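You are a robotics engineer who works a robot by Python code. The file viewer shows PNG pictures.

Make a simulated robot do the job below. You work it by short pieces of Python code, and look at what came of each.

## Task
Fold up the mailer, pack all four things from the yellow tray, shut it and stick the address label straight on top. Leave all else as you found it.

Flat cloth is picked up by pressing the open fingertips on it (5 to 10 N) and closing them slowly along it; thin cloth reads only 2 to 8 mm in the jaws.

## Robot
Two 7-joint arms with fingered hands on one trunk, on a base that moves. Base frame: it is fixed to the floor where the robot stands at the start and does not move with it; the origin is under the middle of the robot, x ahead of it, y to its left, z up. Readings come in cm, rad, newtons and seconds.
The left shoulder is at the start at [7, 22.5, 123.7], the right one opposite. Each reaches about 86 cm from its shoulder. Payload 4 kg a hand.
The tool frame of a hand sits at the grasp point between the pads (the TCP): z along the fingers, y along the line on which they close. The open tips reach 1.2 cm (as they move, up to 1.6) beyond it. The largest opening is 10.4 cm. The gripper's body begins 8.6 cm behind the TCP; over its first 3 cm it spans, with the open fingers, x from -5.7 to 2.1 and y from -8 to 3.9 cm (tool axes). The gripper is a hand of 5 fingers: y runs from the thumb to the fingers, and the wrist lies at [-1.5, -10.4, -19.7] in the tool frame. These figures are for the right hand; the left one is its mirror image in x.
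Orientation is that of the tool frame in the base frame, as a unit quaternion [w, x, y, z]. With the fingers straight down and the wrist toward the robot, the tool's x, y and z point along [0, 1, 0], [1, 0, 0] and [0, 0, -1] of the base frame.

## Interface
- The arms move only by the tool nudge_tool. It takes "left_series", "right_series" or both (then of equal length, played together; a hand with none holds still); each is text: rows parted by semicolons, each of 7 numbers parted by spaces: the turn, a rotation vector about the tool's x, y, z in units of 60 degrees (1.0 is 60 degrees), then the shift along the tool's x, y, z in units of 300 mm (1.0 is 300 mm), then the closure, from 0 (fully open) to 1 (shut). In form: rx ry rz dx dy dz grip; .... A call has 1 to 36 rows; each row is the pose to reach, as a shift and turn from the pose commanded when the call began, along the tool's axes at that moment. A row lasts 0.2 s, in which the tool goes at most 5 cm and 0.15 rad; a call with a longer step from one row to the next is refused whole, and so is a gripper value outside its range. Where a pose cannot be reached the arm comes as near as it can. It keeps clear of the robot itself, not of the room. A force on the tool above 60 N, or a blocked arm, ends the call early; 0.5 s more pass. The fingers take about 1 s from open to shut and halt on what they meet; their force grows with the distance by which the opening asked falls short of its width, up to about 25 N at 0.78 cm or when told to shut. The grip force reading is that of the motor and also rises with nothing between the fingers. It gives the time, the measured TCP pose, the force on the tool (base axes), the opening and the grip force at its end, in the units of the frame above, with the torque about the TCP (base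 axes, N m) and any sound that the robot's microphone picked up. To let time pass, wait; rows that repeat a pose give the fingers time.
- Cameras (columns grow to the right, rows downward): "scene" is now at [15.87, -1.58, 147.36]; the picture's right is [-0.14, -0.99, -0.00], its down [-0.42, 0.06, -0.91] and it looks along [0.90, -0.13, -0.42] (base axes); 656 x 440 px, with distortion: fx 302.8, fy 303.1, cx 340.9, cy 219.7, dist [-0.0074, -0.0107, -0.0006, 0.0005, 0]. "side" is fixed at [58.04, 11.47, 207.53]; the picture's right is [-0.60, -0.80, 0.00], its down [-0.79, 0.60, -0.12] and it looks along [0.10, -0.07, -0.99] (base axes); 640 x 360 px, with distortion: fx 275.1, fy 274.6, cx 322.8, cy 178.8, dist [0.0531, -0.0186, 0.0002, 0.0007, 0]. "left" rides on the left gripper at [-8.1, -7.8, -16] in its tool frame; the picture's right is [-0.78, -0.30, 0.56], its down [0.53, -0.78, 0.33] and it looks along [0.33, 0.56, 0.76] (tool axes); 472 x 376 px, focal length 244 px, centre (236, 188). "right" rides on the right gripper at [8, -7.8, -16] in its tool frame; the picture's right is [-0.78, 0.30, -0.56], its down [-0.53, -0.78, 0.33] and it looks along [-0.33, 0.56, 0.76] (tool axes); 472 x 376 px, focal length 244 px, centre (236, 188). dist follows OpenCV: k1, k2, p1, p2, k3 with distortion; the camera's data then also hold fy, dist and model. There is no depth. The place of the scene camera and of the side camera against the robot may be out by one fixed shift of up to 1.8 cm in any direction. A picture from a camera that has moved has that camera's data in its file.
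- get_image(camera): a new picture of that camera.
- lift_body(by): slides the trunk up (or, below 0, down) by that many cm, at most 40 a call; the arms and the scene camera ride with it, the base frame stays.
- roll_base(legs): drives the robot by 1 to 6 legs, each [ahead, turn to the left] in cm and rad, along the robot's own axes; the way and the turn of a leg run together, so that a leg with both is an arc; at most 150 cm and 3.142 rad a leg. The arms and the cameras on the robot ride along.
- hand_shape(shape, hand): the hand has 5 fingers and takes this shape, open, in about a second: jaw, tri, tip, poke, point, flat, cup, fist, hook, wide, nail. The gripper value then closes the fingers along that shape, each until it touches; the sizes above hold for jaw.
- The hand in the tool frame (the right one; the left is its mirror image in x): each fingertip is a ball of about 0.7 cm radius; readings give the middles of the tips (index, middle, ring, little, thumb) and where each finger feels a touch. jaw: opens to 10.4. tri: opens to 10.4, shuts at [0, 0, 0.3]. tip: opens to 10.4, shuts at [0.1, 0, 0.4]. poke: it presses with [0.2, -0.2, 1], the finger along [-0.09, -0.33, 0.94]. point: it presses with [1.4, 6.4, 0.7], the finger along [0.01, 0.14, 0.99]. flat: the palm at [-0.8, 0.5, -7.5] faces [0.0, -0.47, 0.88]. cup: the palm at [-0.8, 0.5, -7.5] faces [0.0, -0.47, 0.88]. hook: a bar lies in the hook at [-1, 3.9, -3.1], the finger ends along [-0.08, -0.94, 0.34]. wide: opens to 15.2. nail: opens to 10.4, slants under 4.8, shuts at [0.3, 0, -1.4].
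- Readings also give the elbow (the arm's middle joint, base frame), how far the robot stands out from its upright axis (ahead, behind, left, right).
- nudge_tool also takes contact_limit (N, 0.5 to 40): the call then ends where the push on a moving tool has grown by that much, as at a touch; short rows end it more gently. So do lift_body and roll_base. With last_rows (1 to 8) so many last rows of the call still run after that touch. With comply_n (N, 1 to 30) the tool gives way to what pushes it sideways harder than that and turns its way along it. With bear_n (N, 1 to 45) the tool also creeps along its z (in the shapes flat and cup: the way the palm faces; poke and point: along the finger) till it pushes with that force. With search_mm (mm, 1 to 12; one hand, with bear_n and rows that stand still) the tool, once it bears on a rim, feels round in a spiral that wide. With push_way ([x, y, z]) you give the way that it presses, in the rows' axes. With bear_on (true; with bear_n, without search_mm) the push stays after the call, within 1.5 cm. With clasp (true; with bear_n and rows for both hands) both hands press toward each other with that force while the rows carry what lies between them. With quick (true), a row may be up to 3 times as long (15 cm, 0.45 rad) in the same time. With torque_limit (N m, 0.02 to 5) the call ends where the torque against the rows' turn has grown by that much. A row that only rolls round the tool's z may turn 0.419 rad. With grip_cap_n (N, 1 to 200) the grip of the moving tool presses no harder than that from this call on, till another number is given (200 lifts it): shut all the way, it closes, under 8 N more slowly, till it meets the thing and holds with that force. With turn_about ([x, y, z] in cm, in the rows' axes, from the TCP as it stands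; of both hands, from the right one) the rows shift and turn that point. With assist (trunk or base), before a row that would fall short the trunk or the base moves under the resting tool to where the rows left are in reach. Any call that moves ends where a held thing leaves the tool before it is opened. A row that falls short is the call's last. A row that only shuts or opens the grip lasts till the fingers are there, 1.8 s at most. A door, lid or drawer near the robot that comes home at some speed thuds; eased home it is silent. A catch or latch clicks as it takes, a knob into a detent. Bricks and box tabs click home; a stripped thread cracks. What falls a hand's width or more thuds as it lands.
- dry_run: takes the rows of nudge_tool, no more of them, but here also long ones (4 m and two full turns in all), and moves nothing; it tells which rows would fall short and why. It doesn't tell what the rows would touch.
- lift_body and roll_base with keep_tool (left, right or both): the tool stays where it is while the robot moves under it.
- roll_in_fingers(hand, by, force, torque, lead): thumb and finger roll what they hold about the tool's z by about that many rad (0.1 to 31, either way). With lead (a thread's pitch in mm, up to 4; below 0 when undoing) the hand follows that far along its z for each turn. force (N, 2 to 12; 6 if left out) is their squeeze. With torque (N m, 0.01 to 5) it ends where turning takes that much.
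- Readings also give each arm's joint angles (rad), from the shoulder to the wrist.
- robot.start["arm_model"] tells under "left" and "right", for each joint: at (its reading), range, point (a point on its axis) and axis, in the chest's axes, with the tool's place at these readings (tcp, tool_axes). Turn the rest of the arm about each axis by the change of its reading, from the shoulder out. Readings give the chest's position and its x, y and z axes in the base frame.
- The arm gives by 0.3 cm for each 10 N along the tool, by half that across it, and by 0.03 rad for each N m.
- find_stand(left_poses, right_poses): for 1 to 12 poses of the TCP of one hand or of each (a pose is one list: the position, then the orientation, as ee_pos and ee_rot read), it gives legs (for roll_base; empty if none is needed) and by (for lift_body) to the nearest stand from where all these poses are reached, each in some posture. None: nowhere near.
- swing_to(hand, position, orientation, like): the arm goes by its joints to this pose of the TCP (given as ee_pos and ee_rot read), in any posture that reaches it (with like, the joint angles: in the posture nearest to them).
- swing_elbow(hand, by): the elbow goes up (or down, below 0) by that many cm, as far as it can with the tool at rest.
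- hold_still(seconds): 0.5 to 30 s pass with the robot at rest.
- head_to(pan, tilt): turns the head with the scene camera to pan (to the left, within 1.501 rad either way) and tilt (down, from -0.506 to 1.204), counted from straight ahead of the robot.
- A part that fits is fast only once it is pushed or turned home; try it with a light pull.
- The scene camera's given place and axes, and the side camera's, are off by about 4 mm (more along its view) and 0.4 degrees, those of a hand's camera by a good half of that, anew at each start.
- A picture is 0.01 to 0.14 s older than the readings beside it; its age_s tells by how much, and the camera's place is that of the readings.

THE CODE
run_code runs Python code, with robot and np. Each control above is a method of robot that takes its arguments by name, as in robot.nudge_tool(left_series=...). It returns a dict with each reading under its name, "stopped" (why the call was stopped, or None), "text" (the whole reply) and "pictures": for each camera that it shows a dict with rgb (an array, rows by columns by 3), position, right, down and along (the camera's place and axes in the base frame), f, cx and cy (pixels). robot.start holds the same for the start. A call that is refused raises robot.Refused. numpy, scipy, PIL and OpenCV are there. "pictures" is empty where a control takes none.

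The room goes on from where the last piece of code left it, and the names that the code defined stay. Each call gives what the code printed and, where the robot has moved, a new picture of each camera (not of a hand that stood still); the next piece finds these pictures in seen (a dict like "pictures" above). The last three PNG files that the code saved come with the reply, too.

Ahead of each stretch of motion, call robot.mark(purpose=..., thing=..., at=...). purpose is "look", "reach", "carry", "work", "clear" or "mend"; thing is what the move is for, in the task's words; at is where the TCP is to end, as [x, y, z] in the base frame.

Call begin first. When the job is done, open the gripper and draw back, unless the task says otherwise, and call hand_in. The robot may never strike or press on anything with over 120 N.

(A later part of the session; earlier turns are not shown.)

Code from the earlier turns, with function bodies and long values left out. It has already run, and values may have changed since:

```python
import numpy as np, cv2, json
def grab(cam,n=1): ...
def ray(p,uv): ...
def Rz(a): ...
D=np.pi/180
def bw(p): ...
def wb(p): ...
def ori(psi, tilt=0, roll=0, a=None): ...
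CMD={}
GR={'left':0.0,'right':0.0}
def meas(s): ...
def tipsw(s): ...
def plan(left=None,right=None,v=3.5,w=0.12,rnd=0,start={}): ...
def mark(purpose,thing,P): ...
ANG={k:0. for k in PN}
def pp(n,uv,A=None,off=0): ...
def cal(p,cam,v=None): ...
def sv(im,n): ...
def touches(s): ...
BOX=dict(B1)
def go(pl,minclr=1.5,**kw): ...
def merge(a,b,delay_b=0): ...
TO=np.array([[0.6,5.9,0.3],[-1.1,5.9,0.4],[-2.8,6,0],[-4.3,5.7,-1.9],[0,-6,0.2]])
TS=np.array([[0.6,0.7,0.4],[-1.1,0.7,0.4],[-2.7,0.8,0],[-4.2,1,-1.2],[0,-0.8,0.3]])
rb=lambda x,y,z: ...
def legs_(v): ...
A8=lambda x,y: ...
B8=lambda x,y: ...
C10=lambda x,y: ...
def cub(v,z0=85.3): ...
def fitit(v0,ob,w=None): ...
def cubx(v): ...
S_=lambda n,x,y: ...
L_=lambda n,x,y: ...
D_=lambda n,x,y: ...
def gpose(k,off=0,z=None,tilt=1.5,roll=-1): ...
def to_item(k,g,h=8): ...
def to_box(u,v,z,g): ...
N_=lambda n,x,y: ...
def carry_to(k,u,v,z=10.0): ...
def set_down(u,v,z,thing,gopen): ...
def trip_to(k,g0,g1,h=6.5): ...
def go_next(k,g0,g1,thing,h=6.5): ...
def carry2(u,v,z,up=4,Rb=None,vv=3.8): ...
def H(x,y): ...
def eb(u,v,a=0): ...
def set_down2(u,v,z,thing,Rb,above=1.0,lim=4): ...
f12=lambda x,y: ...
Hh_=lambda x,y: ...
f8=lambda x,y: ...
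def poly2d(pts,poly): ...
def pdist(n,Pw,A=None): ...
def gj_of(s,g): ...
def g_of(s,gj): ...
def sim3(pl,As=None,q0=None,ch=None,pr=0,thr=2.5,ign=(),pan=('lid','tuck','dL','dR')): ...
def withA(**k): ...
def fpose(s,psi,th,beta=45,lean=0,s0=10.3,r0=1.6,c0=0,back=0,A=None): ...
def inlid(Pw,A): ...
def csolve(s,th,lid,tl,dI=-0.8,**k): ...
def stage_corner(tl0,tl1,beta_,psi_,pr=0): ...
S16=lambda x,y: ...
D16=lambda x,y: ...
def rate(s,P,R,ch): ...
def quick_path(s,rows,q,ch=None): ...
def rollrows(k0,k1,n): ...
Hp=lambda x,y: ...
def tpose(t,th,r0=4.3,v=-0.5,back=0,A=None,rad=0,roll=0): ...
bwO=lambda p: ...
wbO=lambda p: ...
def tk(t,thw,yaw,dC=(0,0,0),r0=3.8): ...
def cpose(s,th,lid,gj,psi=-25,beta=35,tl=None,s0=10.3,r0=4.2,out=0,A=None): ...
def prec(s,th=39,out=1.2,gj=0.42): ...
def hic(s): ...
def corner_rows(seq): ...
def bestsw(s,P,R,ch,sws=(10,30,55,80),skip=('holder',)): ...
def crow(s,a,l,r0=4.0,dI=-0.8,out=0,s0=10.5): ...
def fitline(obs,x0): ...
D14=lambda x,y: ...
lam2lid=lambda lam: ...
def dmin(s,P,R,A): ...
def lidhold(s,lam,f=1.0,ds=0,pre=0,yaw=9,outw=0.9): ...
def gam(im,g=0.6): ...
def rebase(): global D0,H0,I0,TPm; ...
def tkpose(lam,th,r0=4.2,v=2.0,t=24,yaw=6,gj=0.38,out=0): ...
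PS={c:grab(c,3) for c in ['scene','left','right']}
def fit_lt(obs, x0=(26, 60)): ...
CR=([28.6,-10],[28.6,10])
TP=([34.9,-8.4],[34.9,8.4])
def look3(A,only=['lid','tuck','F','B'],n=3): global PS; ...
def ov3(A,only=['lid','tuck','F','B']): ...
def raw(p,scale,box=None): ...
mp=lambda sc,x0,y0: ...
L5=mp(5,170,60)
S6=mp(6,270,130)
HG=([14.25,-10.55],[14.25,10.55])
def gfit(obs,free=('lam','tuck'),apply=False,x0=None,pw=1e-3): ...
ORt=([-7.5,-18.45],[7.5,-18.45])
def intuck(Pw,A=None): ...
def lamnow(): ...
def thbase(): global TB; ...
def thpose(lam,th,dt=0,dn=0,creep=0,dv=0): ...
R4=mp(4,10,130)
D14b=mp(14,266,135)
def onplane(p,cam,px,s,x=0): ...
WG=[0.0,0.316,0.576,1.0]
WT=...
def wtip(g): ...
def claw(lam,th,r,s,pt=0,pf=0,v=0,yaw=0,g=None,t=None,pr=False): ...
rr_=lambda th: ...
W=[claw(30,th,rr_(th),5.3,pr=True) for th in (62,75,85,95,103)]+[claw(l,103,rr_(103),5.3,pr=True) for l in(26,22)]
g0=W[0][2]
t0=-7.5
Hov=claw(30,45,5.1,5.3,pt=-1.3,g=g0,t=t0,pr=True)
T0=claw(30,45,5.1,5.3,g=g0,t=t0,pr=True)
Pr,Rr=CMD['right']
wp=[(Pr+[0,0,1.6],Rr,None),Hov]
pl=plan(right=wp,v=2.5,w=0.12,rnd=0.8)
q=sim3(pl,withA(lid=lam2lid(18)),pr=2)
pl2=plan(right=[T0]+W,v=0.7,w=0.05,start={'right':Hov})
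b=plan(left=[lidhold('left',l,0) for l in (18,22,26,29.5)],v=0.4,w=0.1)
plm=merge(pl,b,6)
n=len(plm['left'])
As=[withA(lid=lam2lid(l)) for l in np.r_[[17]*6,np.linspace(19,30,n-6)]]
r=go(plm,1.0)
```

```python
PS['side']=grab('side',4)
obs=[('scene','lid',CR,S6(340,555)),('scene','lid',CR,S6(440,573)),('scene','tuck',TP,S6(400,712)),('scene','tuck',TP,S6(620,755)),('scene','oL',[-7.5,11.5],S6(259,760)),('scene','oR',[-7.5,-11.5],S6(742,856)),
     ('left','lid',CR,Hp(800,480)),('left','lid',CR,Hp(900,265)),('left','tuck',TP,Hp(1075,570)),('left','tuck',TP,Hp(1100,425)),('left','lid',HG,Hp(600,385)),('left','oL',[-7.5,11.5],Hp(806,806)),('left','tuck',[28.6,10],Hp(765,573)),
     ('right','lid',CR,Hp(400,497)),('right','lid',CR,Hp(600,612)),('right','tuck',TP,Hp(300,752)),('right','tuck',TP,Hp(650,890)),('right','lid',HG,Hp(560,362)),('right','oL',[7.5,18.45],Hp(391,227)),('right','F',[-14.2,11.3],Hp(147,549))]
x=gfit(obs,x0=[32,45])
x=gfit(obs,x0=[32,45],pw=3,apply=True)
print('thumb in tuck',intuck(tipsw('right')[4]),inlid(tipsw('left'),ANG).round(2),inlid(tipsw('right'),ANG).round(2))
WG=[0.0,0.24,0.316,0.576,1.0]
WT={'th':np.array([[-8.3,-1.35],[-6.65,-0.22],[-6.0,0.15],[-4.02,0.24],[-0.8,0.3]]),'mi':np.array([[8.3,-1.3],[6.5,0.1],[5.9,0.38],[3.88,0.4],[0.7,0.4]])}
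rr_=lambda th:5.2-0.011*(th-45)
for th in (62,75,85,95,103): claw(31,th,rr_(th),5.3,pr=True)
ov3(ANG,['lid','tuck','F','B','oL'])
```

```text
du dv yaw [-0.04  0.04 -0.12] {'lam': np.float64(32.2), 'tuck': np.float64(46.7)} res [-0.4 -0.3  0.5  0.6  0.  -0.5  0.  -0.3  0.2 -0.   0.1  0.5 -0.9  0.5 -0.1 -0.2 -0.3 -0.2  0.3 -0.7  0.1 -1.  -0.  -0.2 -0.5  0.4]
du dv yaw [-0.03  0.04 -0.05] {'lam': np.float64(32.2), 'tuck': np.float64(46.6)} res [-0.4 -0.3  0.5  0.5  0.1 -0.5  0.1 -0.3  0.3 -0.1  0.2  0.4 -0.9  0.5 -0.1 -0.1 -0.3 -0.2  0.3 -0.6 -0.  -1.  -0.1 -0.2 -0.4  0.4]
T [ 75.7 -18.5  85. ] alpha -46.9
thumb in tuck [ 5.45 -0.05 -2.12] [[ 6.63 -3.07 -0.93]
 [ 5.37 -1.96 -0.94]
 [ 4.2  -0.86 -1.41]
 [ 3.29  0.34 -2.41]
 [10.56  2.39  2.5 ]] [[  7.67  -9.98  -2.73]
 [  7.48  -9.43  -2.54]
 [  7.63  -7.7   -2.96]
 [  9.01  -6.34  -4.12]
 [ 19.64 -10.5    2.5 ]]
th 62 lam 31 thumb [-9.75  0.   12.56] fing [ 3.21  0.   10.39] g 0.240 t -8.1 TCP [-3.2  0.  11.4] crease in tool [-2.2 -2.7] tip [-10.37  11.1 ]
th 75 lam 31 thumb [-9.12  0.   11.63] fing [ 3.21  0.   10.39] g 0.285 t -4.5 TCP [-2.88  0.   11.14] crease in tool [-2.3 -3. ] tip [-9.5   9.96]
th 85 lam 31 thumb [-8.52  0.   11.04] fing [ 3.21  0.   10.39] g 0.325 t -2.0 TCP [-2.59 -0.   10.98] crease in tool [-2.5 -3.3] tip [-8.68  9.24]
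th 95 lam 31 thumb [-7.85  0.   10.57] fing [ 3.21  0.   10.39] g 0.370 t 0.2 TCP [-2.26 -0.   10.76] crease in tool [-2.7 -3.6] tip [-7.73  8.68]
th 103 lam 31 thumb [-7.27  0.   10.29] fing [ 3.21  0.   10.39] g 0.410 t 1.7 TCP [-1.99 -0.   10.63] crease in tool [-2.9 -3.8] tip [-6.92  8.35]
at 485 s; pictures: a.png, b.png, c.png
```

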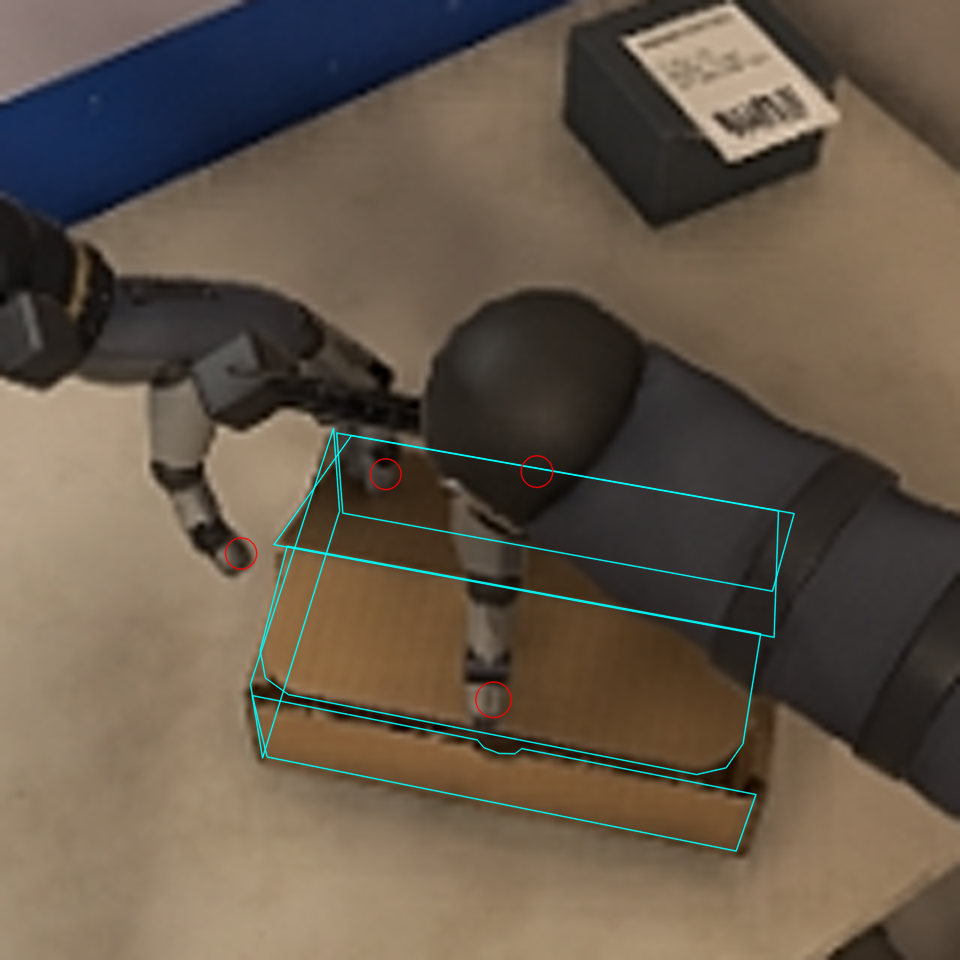

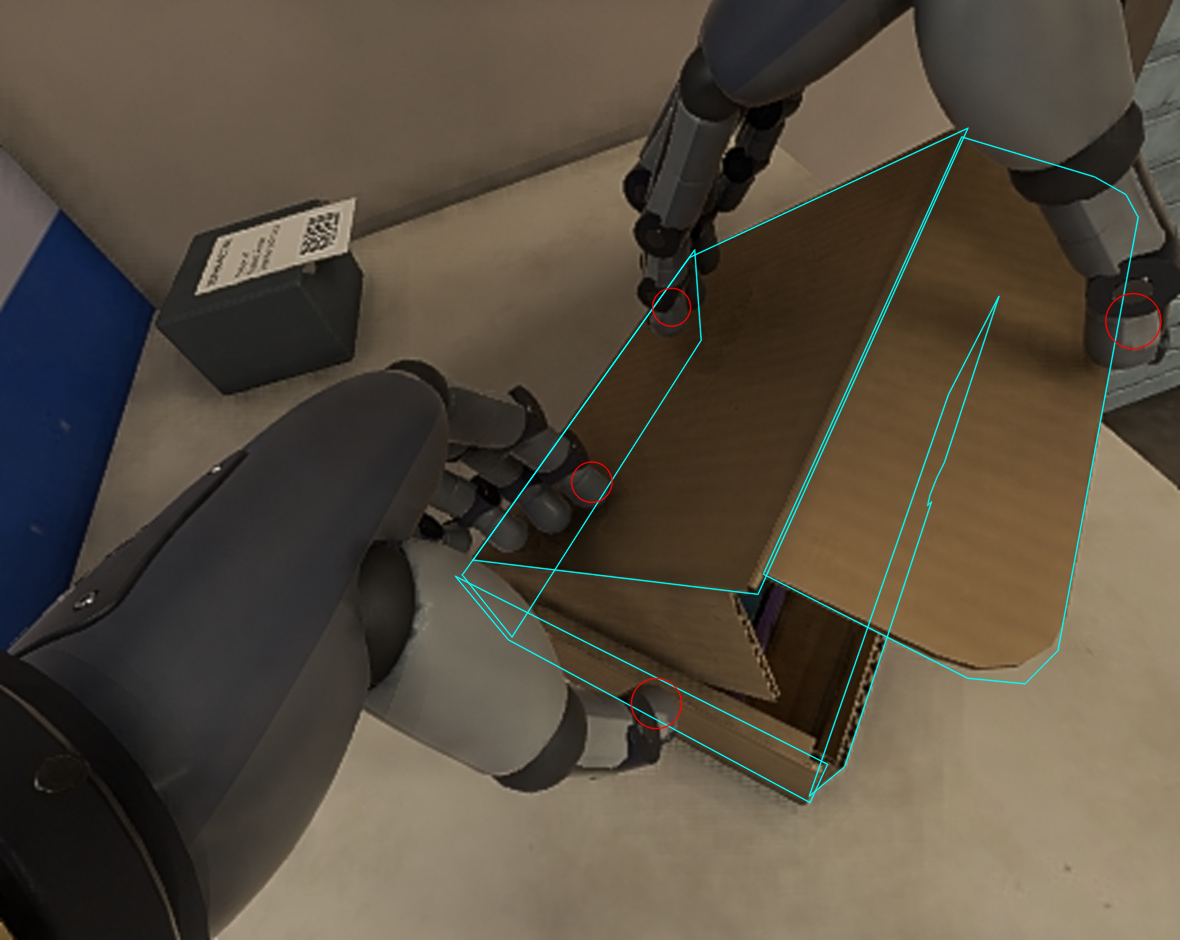

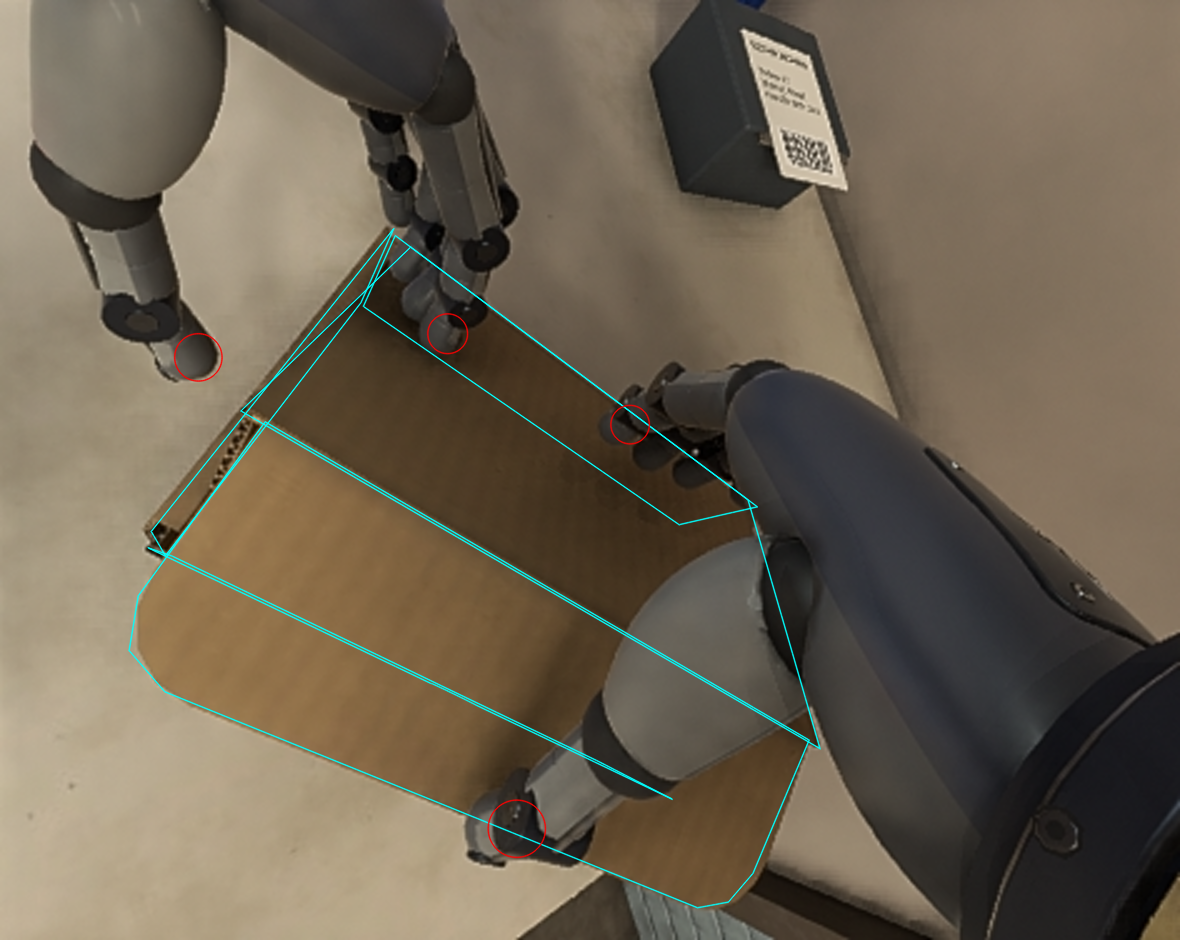

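```python
g0=GR['right']
wp=[claw(32.2,46.6,5.2,5.3,pt=-0.15,g=g0,t=-7.8),claw(31.5,62,rr_(62),5.3,pt=0.05,g=g0),claw(31.2,75,rr_(75),5.3,pt=0.12,pf=0.0),claw(31,87,rr_(87),5.3,pt=0.2,pf=0.03)]
a=plan(right=wp[:2],v=0.8,w=0.05); b=plan(right=wp[2:],v=0.3,w=0.025,start={'right':wp[1]})
pl={'right':a['right']+b['right']+[wp[-1]]}; print(len(pl['right']),[round(x[2],3) for x in pl['right']])
sim3(pl,withA(lid=lam2lid(31),tuck=87),pan=('lid',))
mark('work','tuck flap of the mailer',wp[-1][0])
r=go(pl,1.0)
print(touches('right'),touches('left'),r['right_fingertips'],wtip(GR['right']))
look3(withA(tuck=86,lid=lam2lid(31)),['lid','tuck','F','B','oL'])
```

```text
12 [np.float64(0.24), np.float64(0.24), np.float64(0.24), 0.24, np.float64(0.247), np.float64(0.261), np.float64(0.277), np.float64(0.293), np.float64(0.316), np.float64(0.335), 0.345, 0.345]
right 12 rows {'walls': (3.1, 11, 'T'), 'lid': (-0.2, 4, 'M')} jm (0.45, 2, 4) e 0.000 dq 0.03 sw 48 [ 0.73  0.06 -1.2   1.19  0.11 -1.23  1.24]
 hand-hand (3.5, 3, 'cam', 'cam')
 pred right 12 rows clr (17.2, 'board', 11) jm (0.45, 2, 4) ikerr 0.000 sw 48
 dry: every row is in reach
t 487.8 stopped: None chest z 144.3
   right_touch : [[0.66, 5.25, 0.92], [-1.31, 5.56, 0.94], None, None, [0.04, -5.21, 0.64]]
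   right joints allow a turn about the tool's z of : [0.698, -1.92]
  left box [-0.04 10.48 11.12] err [ 0.05 -0.1  -0.08] rot 0.008 F [ 0.92 -0.87 -0.2 ] w 5.97 gf 0.1 sw 65 clr 6.2 board q [ 0.88  0.36 -1.04  0.61  1.93 -1.   -0.99]
  right box [-2.53 -0.02 10.9 ] err [-0.08 -0.02  0.04] rot 0.013 F [ 0.27 -0.08  2.9 ] w 9.48 gf 4.2 sw 47 clr 17.4 board q [ 0.73  0.06 -1.19  1.19  0.11 -1.24  1.23]
[([0.66, 5.25, 0.92], [2.7, 0.61, 9.82]), ([-1.31, 5.56, 0.94], [2.99, -1.36, 9.79]), None, None, ([0.04, -5.21, 0.64], [-7.75, 0.06, 10.42])] None [[0.62, 5.6, 0.37], [-1.13, 5.67, 0.28], [-2.71, 5.1, 0.0], [-4.31, 5.14, -1.57], [0.0, -5.6, 0.38]] [array([-5.78,  0.16]), array([5.67, 0.38])]
at 488 s; pictures: scene, right, side, a.png, b.png, c.png
```

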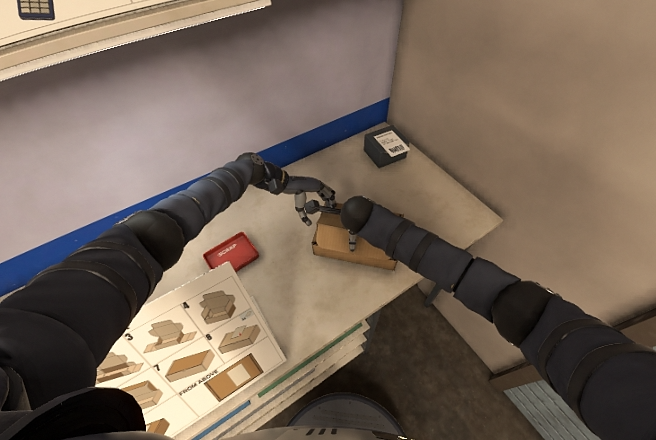

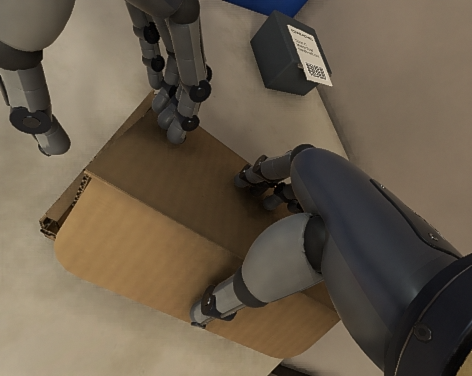

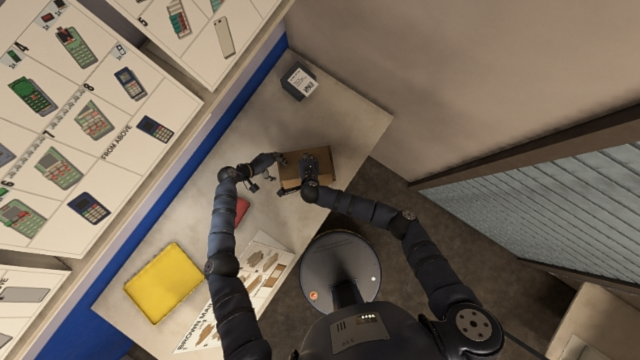

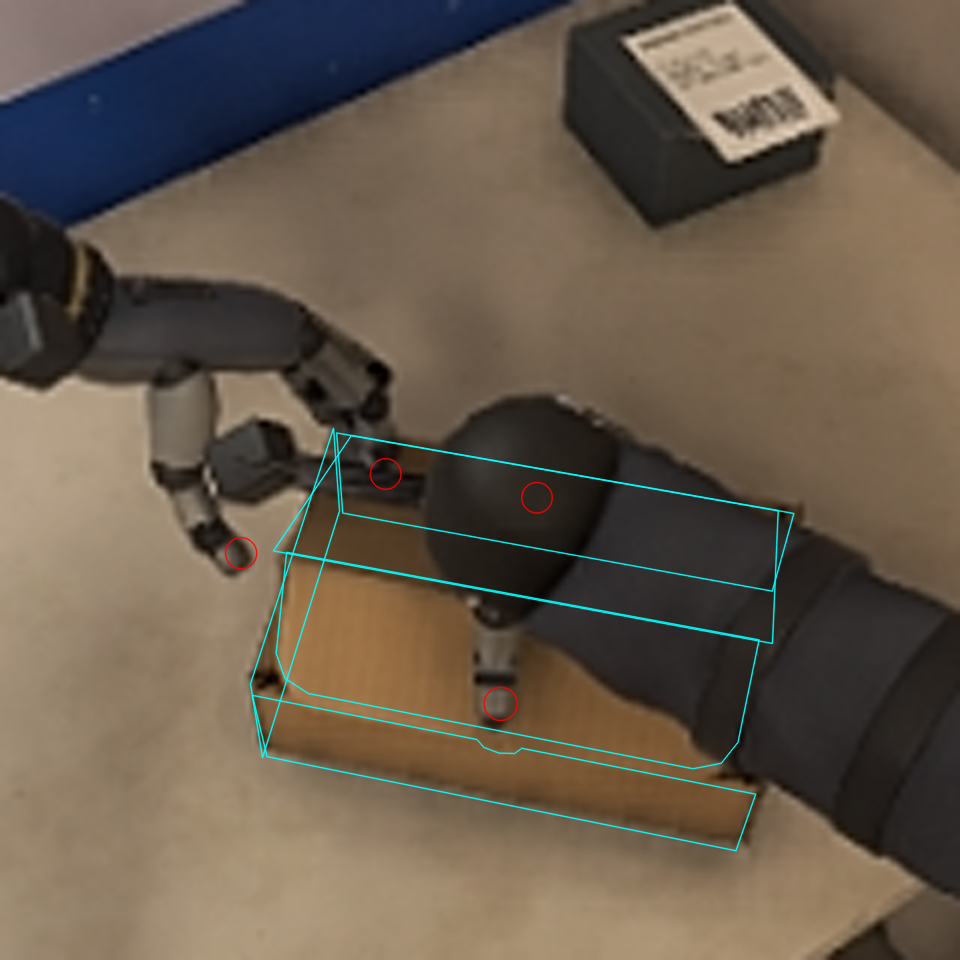

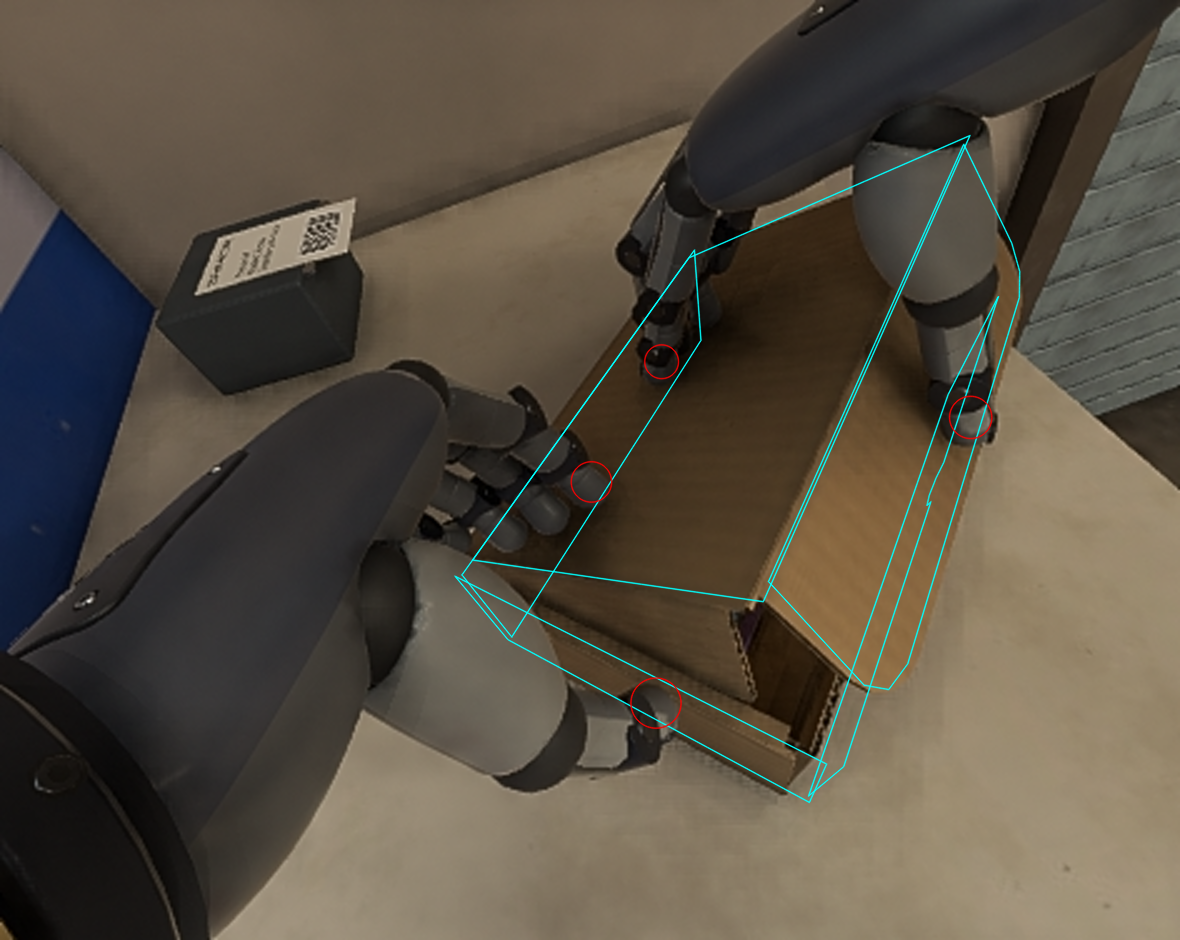

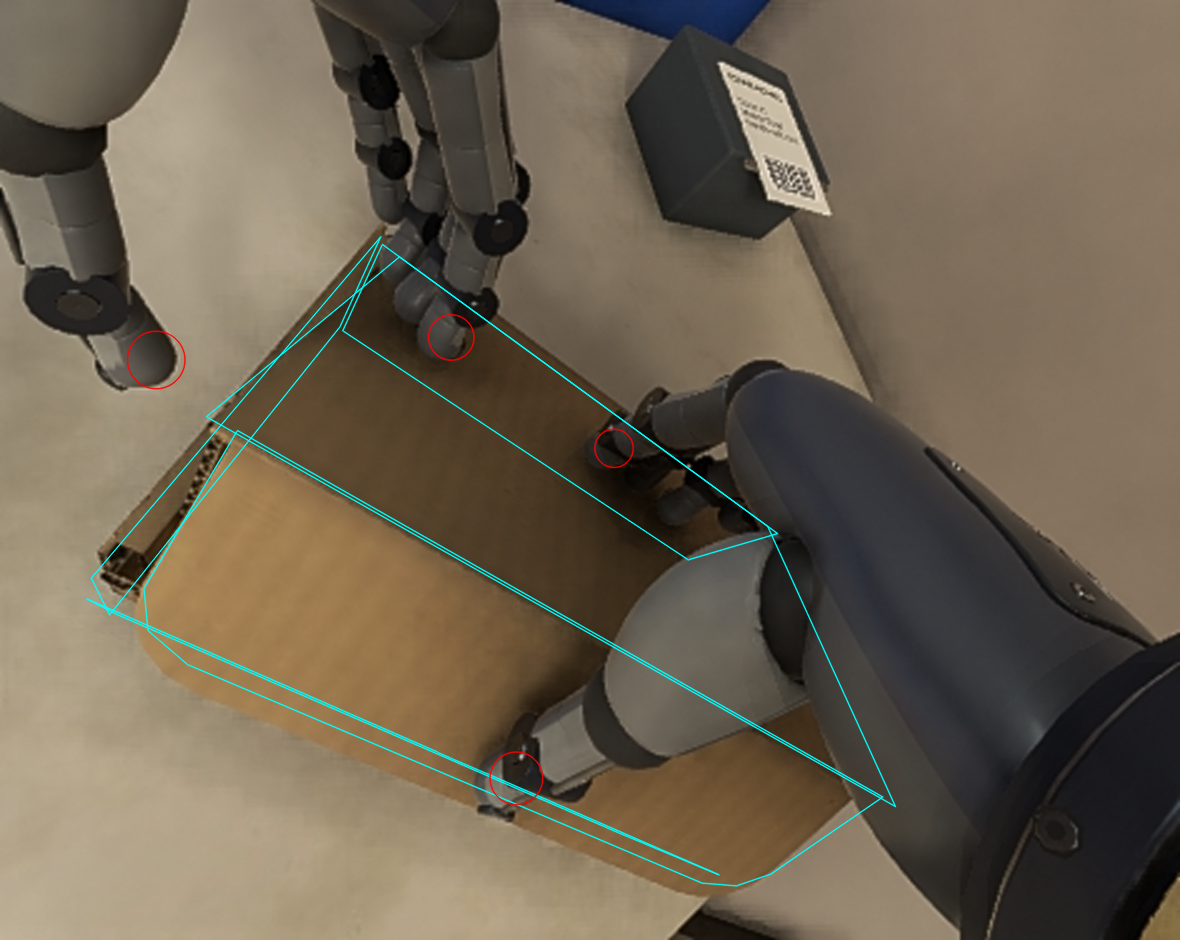

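```python
PS['side']=grab('side',6)
sv(raw(PS['side'],14,(266,135,346,205)),'a.png')
sv(raw(PS['left'],5,(170,60,472,340)),'b.png')
sv(raw(PS['right'],4,(10,70,360,376)),'c.png')
```

```text
at 488 s; pictures: a.png, b.png, c.png
```

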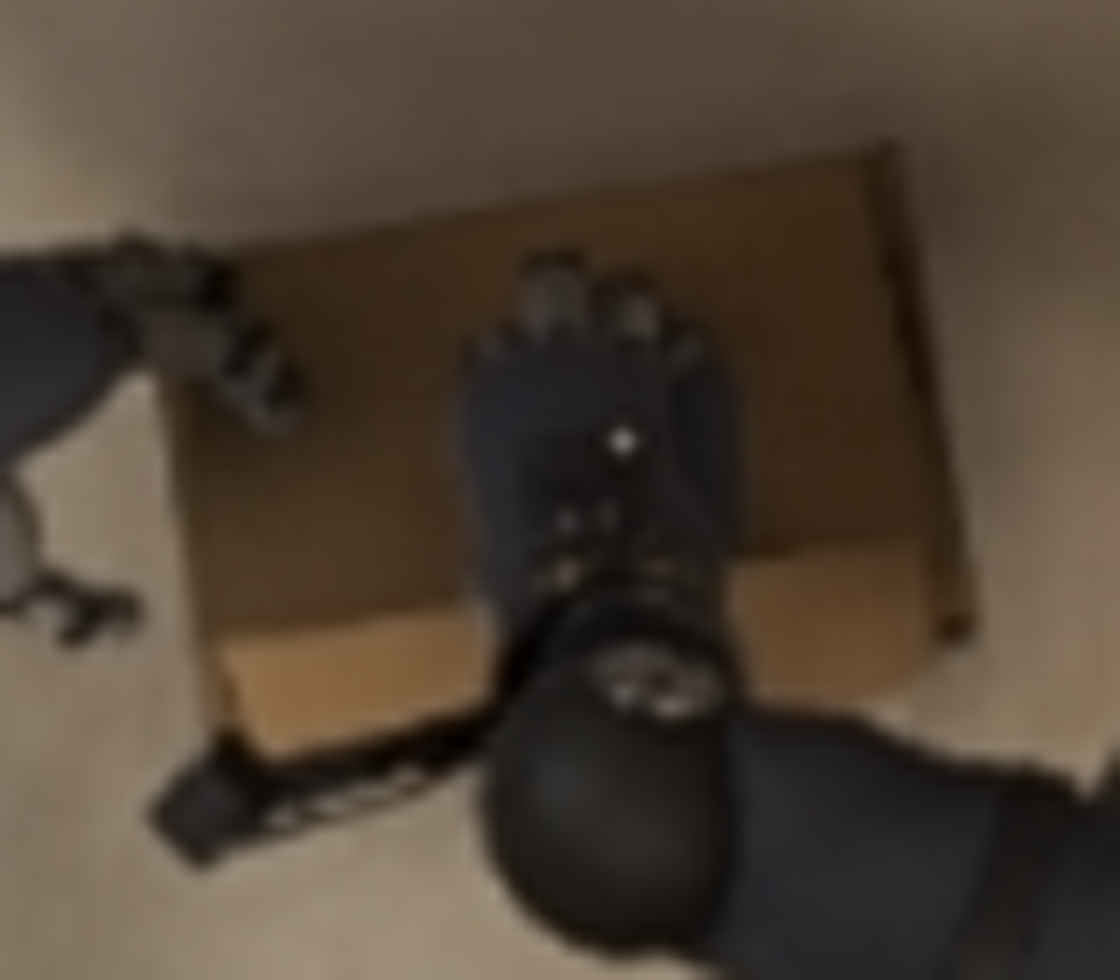

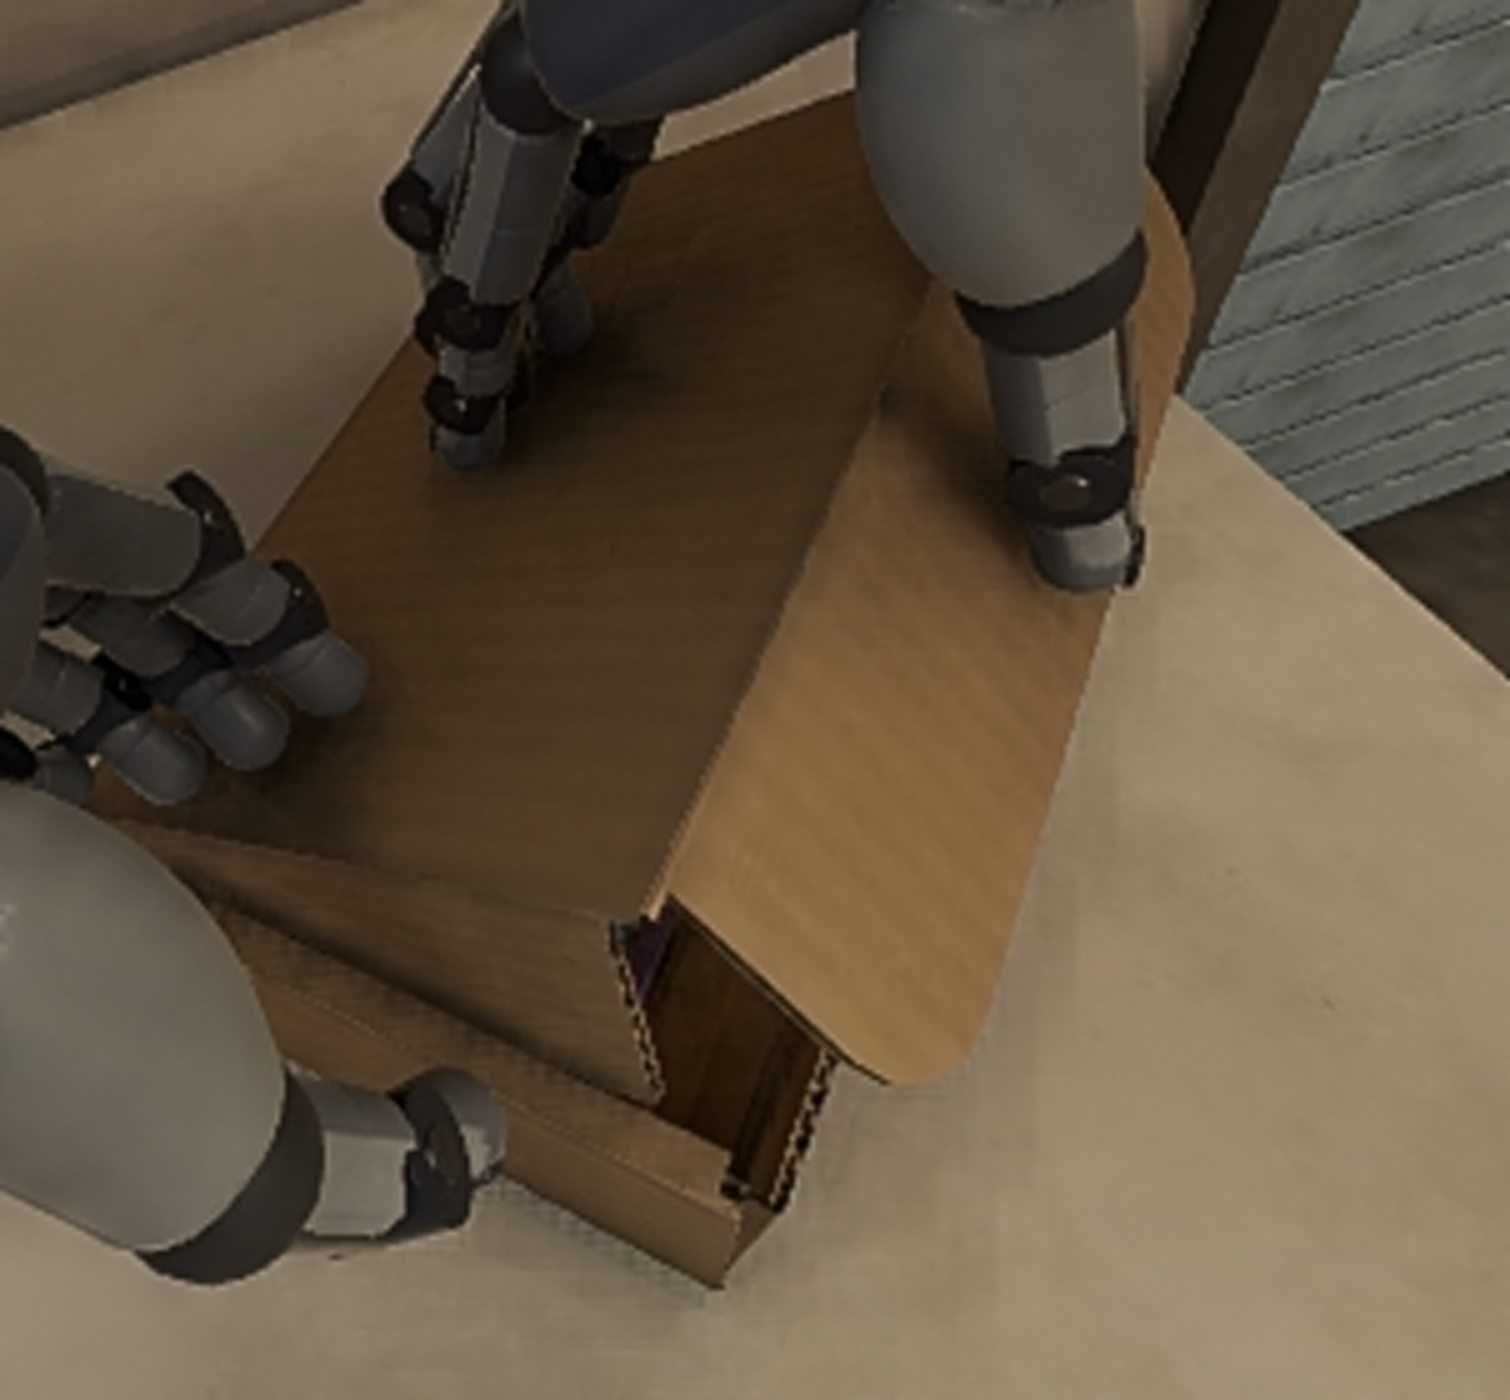

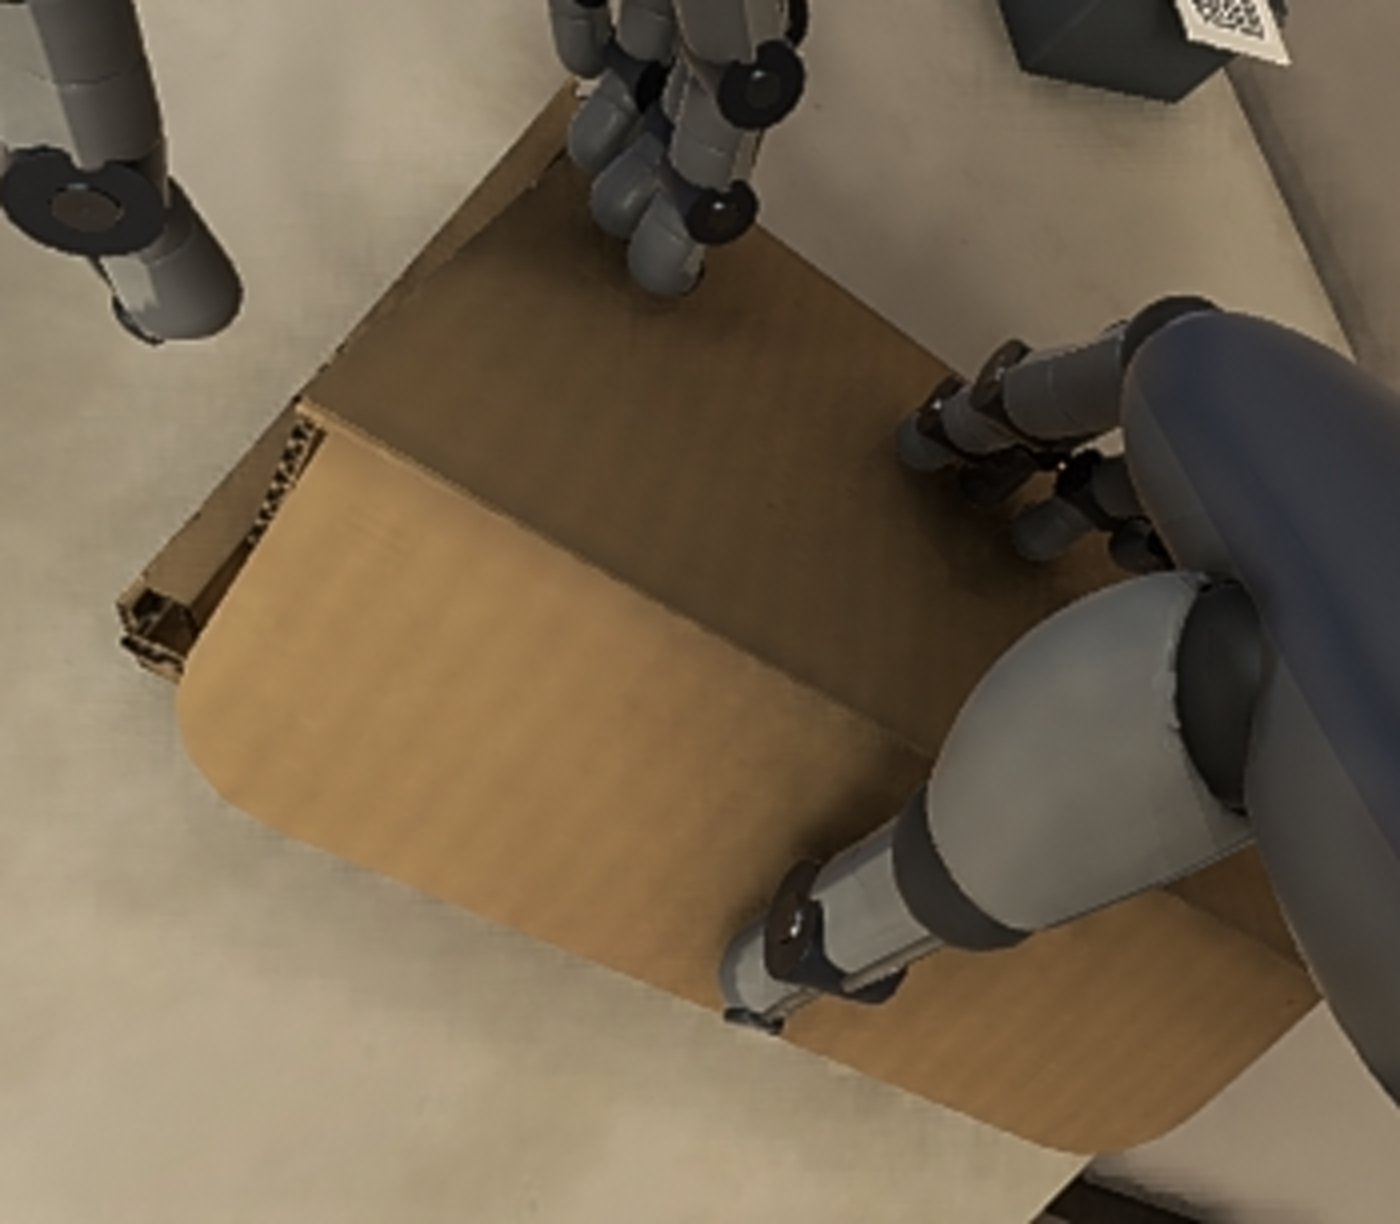

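```python
R4=mp(4,10,70)
obs=[('side','lid',HG,D14b(300,235)),('side','lid',HG,D14b(800,158)),('side','lid',CR,D14b(290,630)),('side','lid',CR,D14b(800,552)),
     ('side','oR',ORt,D14b(925,290)),('side','oR',ORt,D14b(972,580)),
     ('scene','oR',[7.5,-18.45],S6(803,506)),('scene','lid',CR,S6(380,577)),('scene','oR',[-7.5,-11.5],S6(746,845)),('scene','oL',[-7.5,11.5],S6(262,752)),
     ('left','lid',CR,L5(735,720)),('left','lid',CR,L5(880,395)),('left','tuck',TP,L5(1020,910)),('left','tuck',TP,L5(1105,625)),('left','tuck',TP,L5(1180,385)),
     ('left','lid',HG,L5(340,432)),('left','oL',[-7.5,11.5],L5(720,1288)),('left','F',[-14.2,11.3],L5(778,1210)),('left','tuck',[28.6,10],L5(672,892)),
     ('right','lid',CR,R4(500,515)),('right','lid',CR,R4(900,738)),('right','lid',HG,R4(850,295)),('right','tuck',TP,R4(400,880)),('right','tuck',TP,R4(950,1108)),
     ('right','F',[-14.2,11.3],R4(123,645)),('right','oL',[7.5,18.45],R4(574,78)),('right','tuck',[28.6,10],R4(325,430))]
x=gfit(obs,('lam','tuck','pitch'),x0=[28,78,0.5])
x=gfit(obs,x0=[28,78],apply=True)
print('thumb in tuck',intuck(tipsw('right')[4]),'tip',pp('tuck',[34.9,0]),inlid(tipsw('left'),ANG).round(2),inlid(tipsw('right'),ANG).round(2))
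for t in touches('right'):
    if t: print(t[1],intuck(bw(t[1])),inlid(bw(t[1]),ANG).round(2))
```

```text
du dv yaw [ 0.65 -0.02 -0.49] {'lam': np.float64(26.4), 'tuck': np.float64(77.3), 'pitch': np.float64(0.0)} res [-0.1  0.1 -0.2 -0.2  1.   1.   0.2 -0.8 -0.  -0.5 -0.3  0.1 -1.5  0.8  1.2  0.1  0.4  0.3  0.1  0.7  0.5  1.6  0.5  0.6  0.3 -0.6  0.1 -0.9 -1.  -0.3  0.1 -0.3  1.
  0.2  1.1 -0.1]
du dv yaw [ 0.67 -0.01 -0.44] {'lam': np.float64(26.4), 'tuck': np.float64(76.9)} res [-0.1  0.  -0.2 -0.3  1.   1.   0.1 -0.9 -0.  -0.5 -0.5  0.1 -1.5  0.7  1.2  0.3  0.5  0.4 -0.   0.7  0.4  1.6  0.5  0.5  0.4 -0.6  0.1 -1.  -0.9 -0.3  0.2 -0.4  0.9
  0.1  1.2 -0.1]
T [ 76.1 -19.   85. ] alpha -47.3
thumb in tuck [ 4.11 -0.03 -0.85] tip [[-9.54  0.    8.46]] [[ 7.16 -3.05 -1.29]
 [ 5.93 -1.93 -1.17]
 [ 4.72 -0.82 -1.51]
 [ 3.72  0.38 -2.41]
 [11.46  2.37  1.73]] [[  5.94  -9.95  -0.87]
 [  5.91  -9.4   -0.97]
 [  6.54  -7.82  -0.99]
 [  7.15  -6.21  -2.42]
 [ 16.11 -10.52   3.81]]
[2.03, 0.64, 9.82] [-2.11  0.64  8.06] [[ 6.02 -9.91 -0.22]]
[2.34, -1.33, 9.79] [-2.28 -1.33  8.32] [[ 5.73 -9.22 -0.33]]
[-8.42, 0.01, 10.42] [ 4.08  0.01 -0.39] [[ 15.65 -10.54   3.88]]
at 488 s; pictures: none, as the robot has not moved
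```

```python
def clawnow():
    P,R=CMD['right']; T,M=wtip(GR['right']); a=intuck(P+R@[0,T[0],T[1]]); b=inlid(P+R@[0,M[0],M[1]],ANG)[0]
    Rb=Rz(BOX['a']).T@R; yaw=np.arctan2(Rb[1,1],Rb[0,1])/D
    print('cmd thumb',a,'cmd finger',b.round(2),'yaw %.2f'%yaw); return a,b,yaw
a,b,yaw=clawnow()
pt0=a[2]+0.93; pf0=b[2]+0.83; r0=a[0]; s0=b[0]
W=[claw(lamnow(),ANG['tuck'],r0,s0,pt0,pf0,v=a[1],yaw=yaw,pr=True)]
print(wb(CMD['right'][0]),GR['right'])
for lam,th,dpt,dpf in[(26.7,86,0.04,0.02),(27.3,95,0.08,0.05),(27.6,104,0.1,0.07)]:
    W.append(claw(lam,th,r0-0.011*(th-77),s0,pt0+dpt,pf0+dpf,v=a[1],yaw=yaw,pr=True))
pl=plan(right=W[1:],v=0.2,w=0.02); pl['right']+=[W[-1]]; print(len(pl['right']),[round(float(x[2]),3) for x in pl['right']])
mark('work','tuck flap of the mailer',W[-1][0])
r=go(pl,1.0)
print(touches('right'),touches('left'),r['right_fingertips'],wtip(GR['right']))
look3(withA(tuck=102,lid=lam2lid(27)),['lid','tuck','F','B','oL'])
```

```text
cmd thumb [ 4.07 -0.05 -1.01] cmd finger [  5.8  -10.52  -0.94] yaw 0.44
th 76.86966185826984 lam 26.351898145785583 thumb [-8.9  -0.05 10.82] fing [ 2.55 -0.05 10.36] g 0.345 t -1.2 TCP [-3.12 -0.01 10.86] crease in tool [-2.5 -2.4] tip [-9.54  8.46]
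[-3.11 -0.01 10.86] 0.34500000000000003
th 86 lam 26.7 thumb [-8.35 -0.05 10.48] fing [ 2.56 -0.05 10.38] g 0.380 t 0.6 TCP [-2.84 -0.01 10.71] crease in tool [-2.6 -2.7] tip [-8.71  7.98]
th 95 lam 27.3 thumb [-7.75 -0.05 10.3 ] fing [ 2.59 -0.05 10.4 ] g 0.420 t 1.7 TCP [-2.55 -0.01 10.64] crease in tool [-2.8 -3. ] tip [-7.81  7.7 ]
th 104 lam 27.6 thumb [-7.16 -0.05 10.14] fing [ 2.6  -0.05 10.41] g 0.455 t 2.7 TCP [-2.23 -0.01 10.57] crease in tool [-3.  -3.2] tip [-6.87  7.47]
8 [0.353, 0.369, 0.39, 0.412, 0.432, 0.447, 0.455, 0.455]
 pred right 8 rows clr (17.0, 'board', 2) jm (0.46, 2, 7) ikerr 0.000 sw 48
 dry: every row is in reach
t 489.9 stopped: None chest z 144.28
   right_touch : [[0.56, 5.05, 1.0], [-1.22, 5.28, 1.14], None, None, [-0.05, -4.7, 0.74]]
   right joints allow a turn about the tool's z of : [0.698, -1.92]
  left box [-0.77 10.62 11.22] err [0.06 0.04 0.02] rot 0.008 F [ 1.62 -0.26  0.3 ] w 6.0 gf 0.2 sw 65 clr 6.2 board q [ 0.88  0.36 -1.04  0.61  1.93 -1.   -0.99]
  right box [-2.51 -0.03 10.72] err [-0.27 -0.02  0.15] rot 0.014 F [-2.04 -0.65  2.7 ] w 8.95 gf 5.0 sw 48 clr 17.0 board q [ 0.72  0.05 -1.21  1.18  0.04 -1.2   1.27]
[([0.56, 5.05, 1.0], [2.57, 0.55, 9.88]), ([-1.22, 5.28, 1.14], [2.81, -1.23, 9.75]), None, None, ([-0.05, -4.7, 0.74], [-7.18, -0.11, 9.83])] None [[0.5, 5.31, 0.48], [-1.15, 5.17, 0.3], [-2.72, 4.78, 0.01], [-4.19, 4.91, -1.44], [0.0, -5.17, 0.27]] [array([-4.94,  0.2 ]), array([4.82, 0.39])]
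at 490 s; pictures: scene, right, side, a.png, b.png, c.png
```

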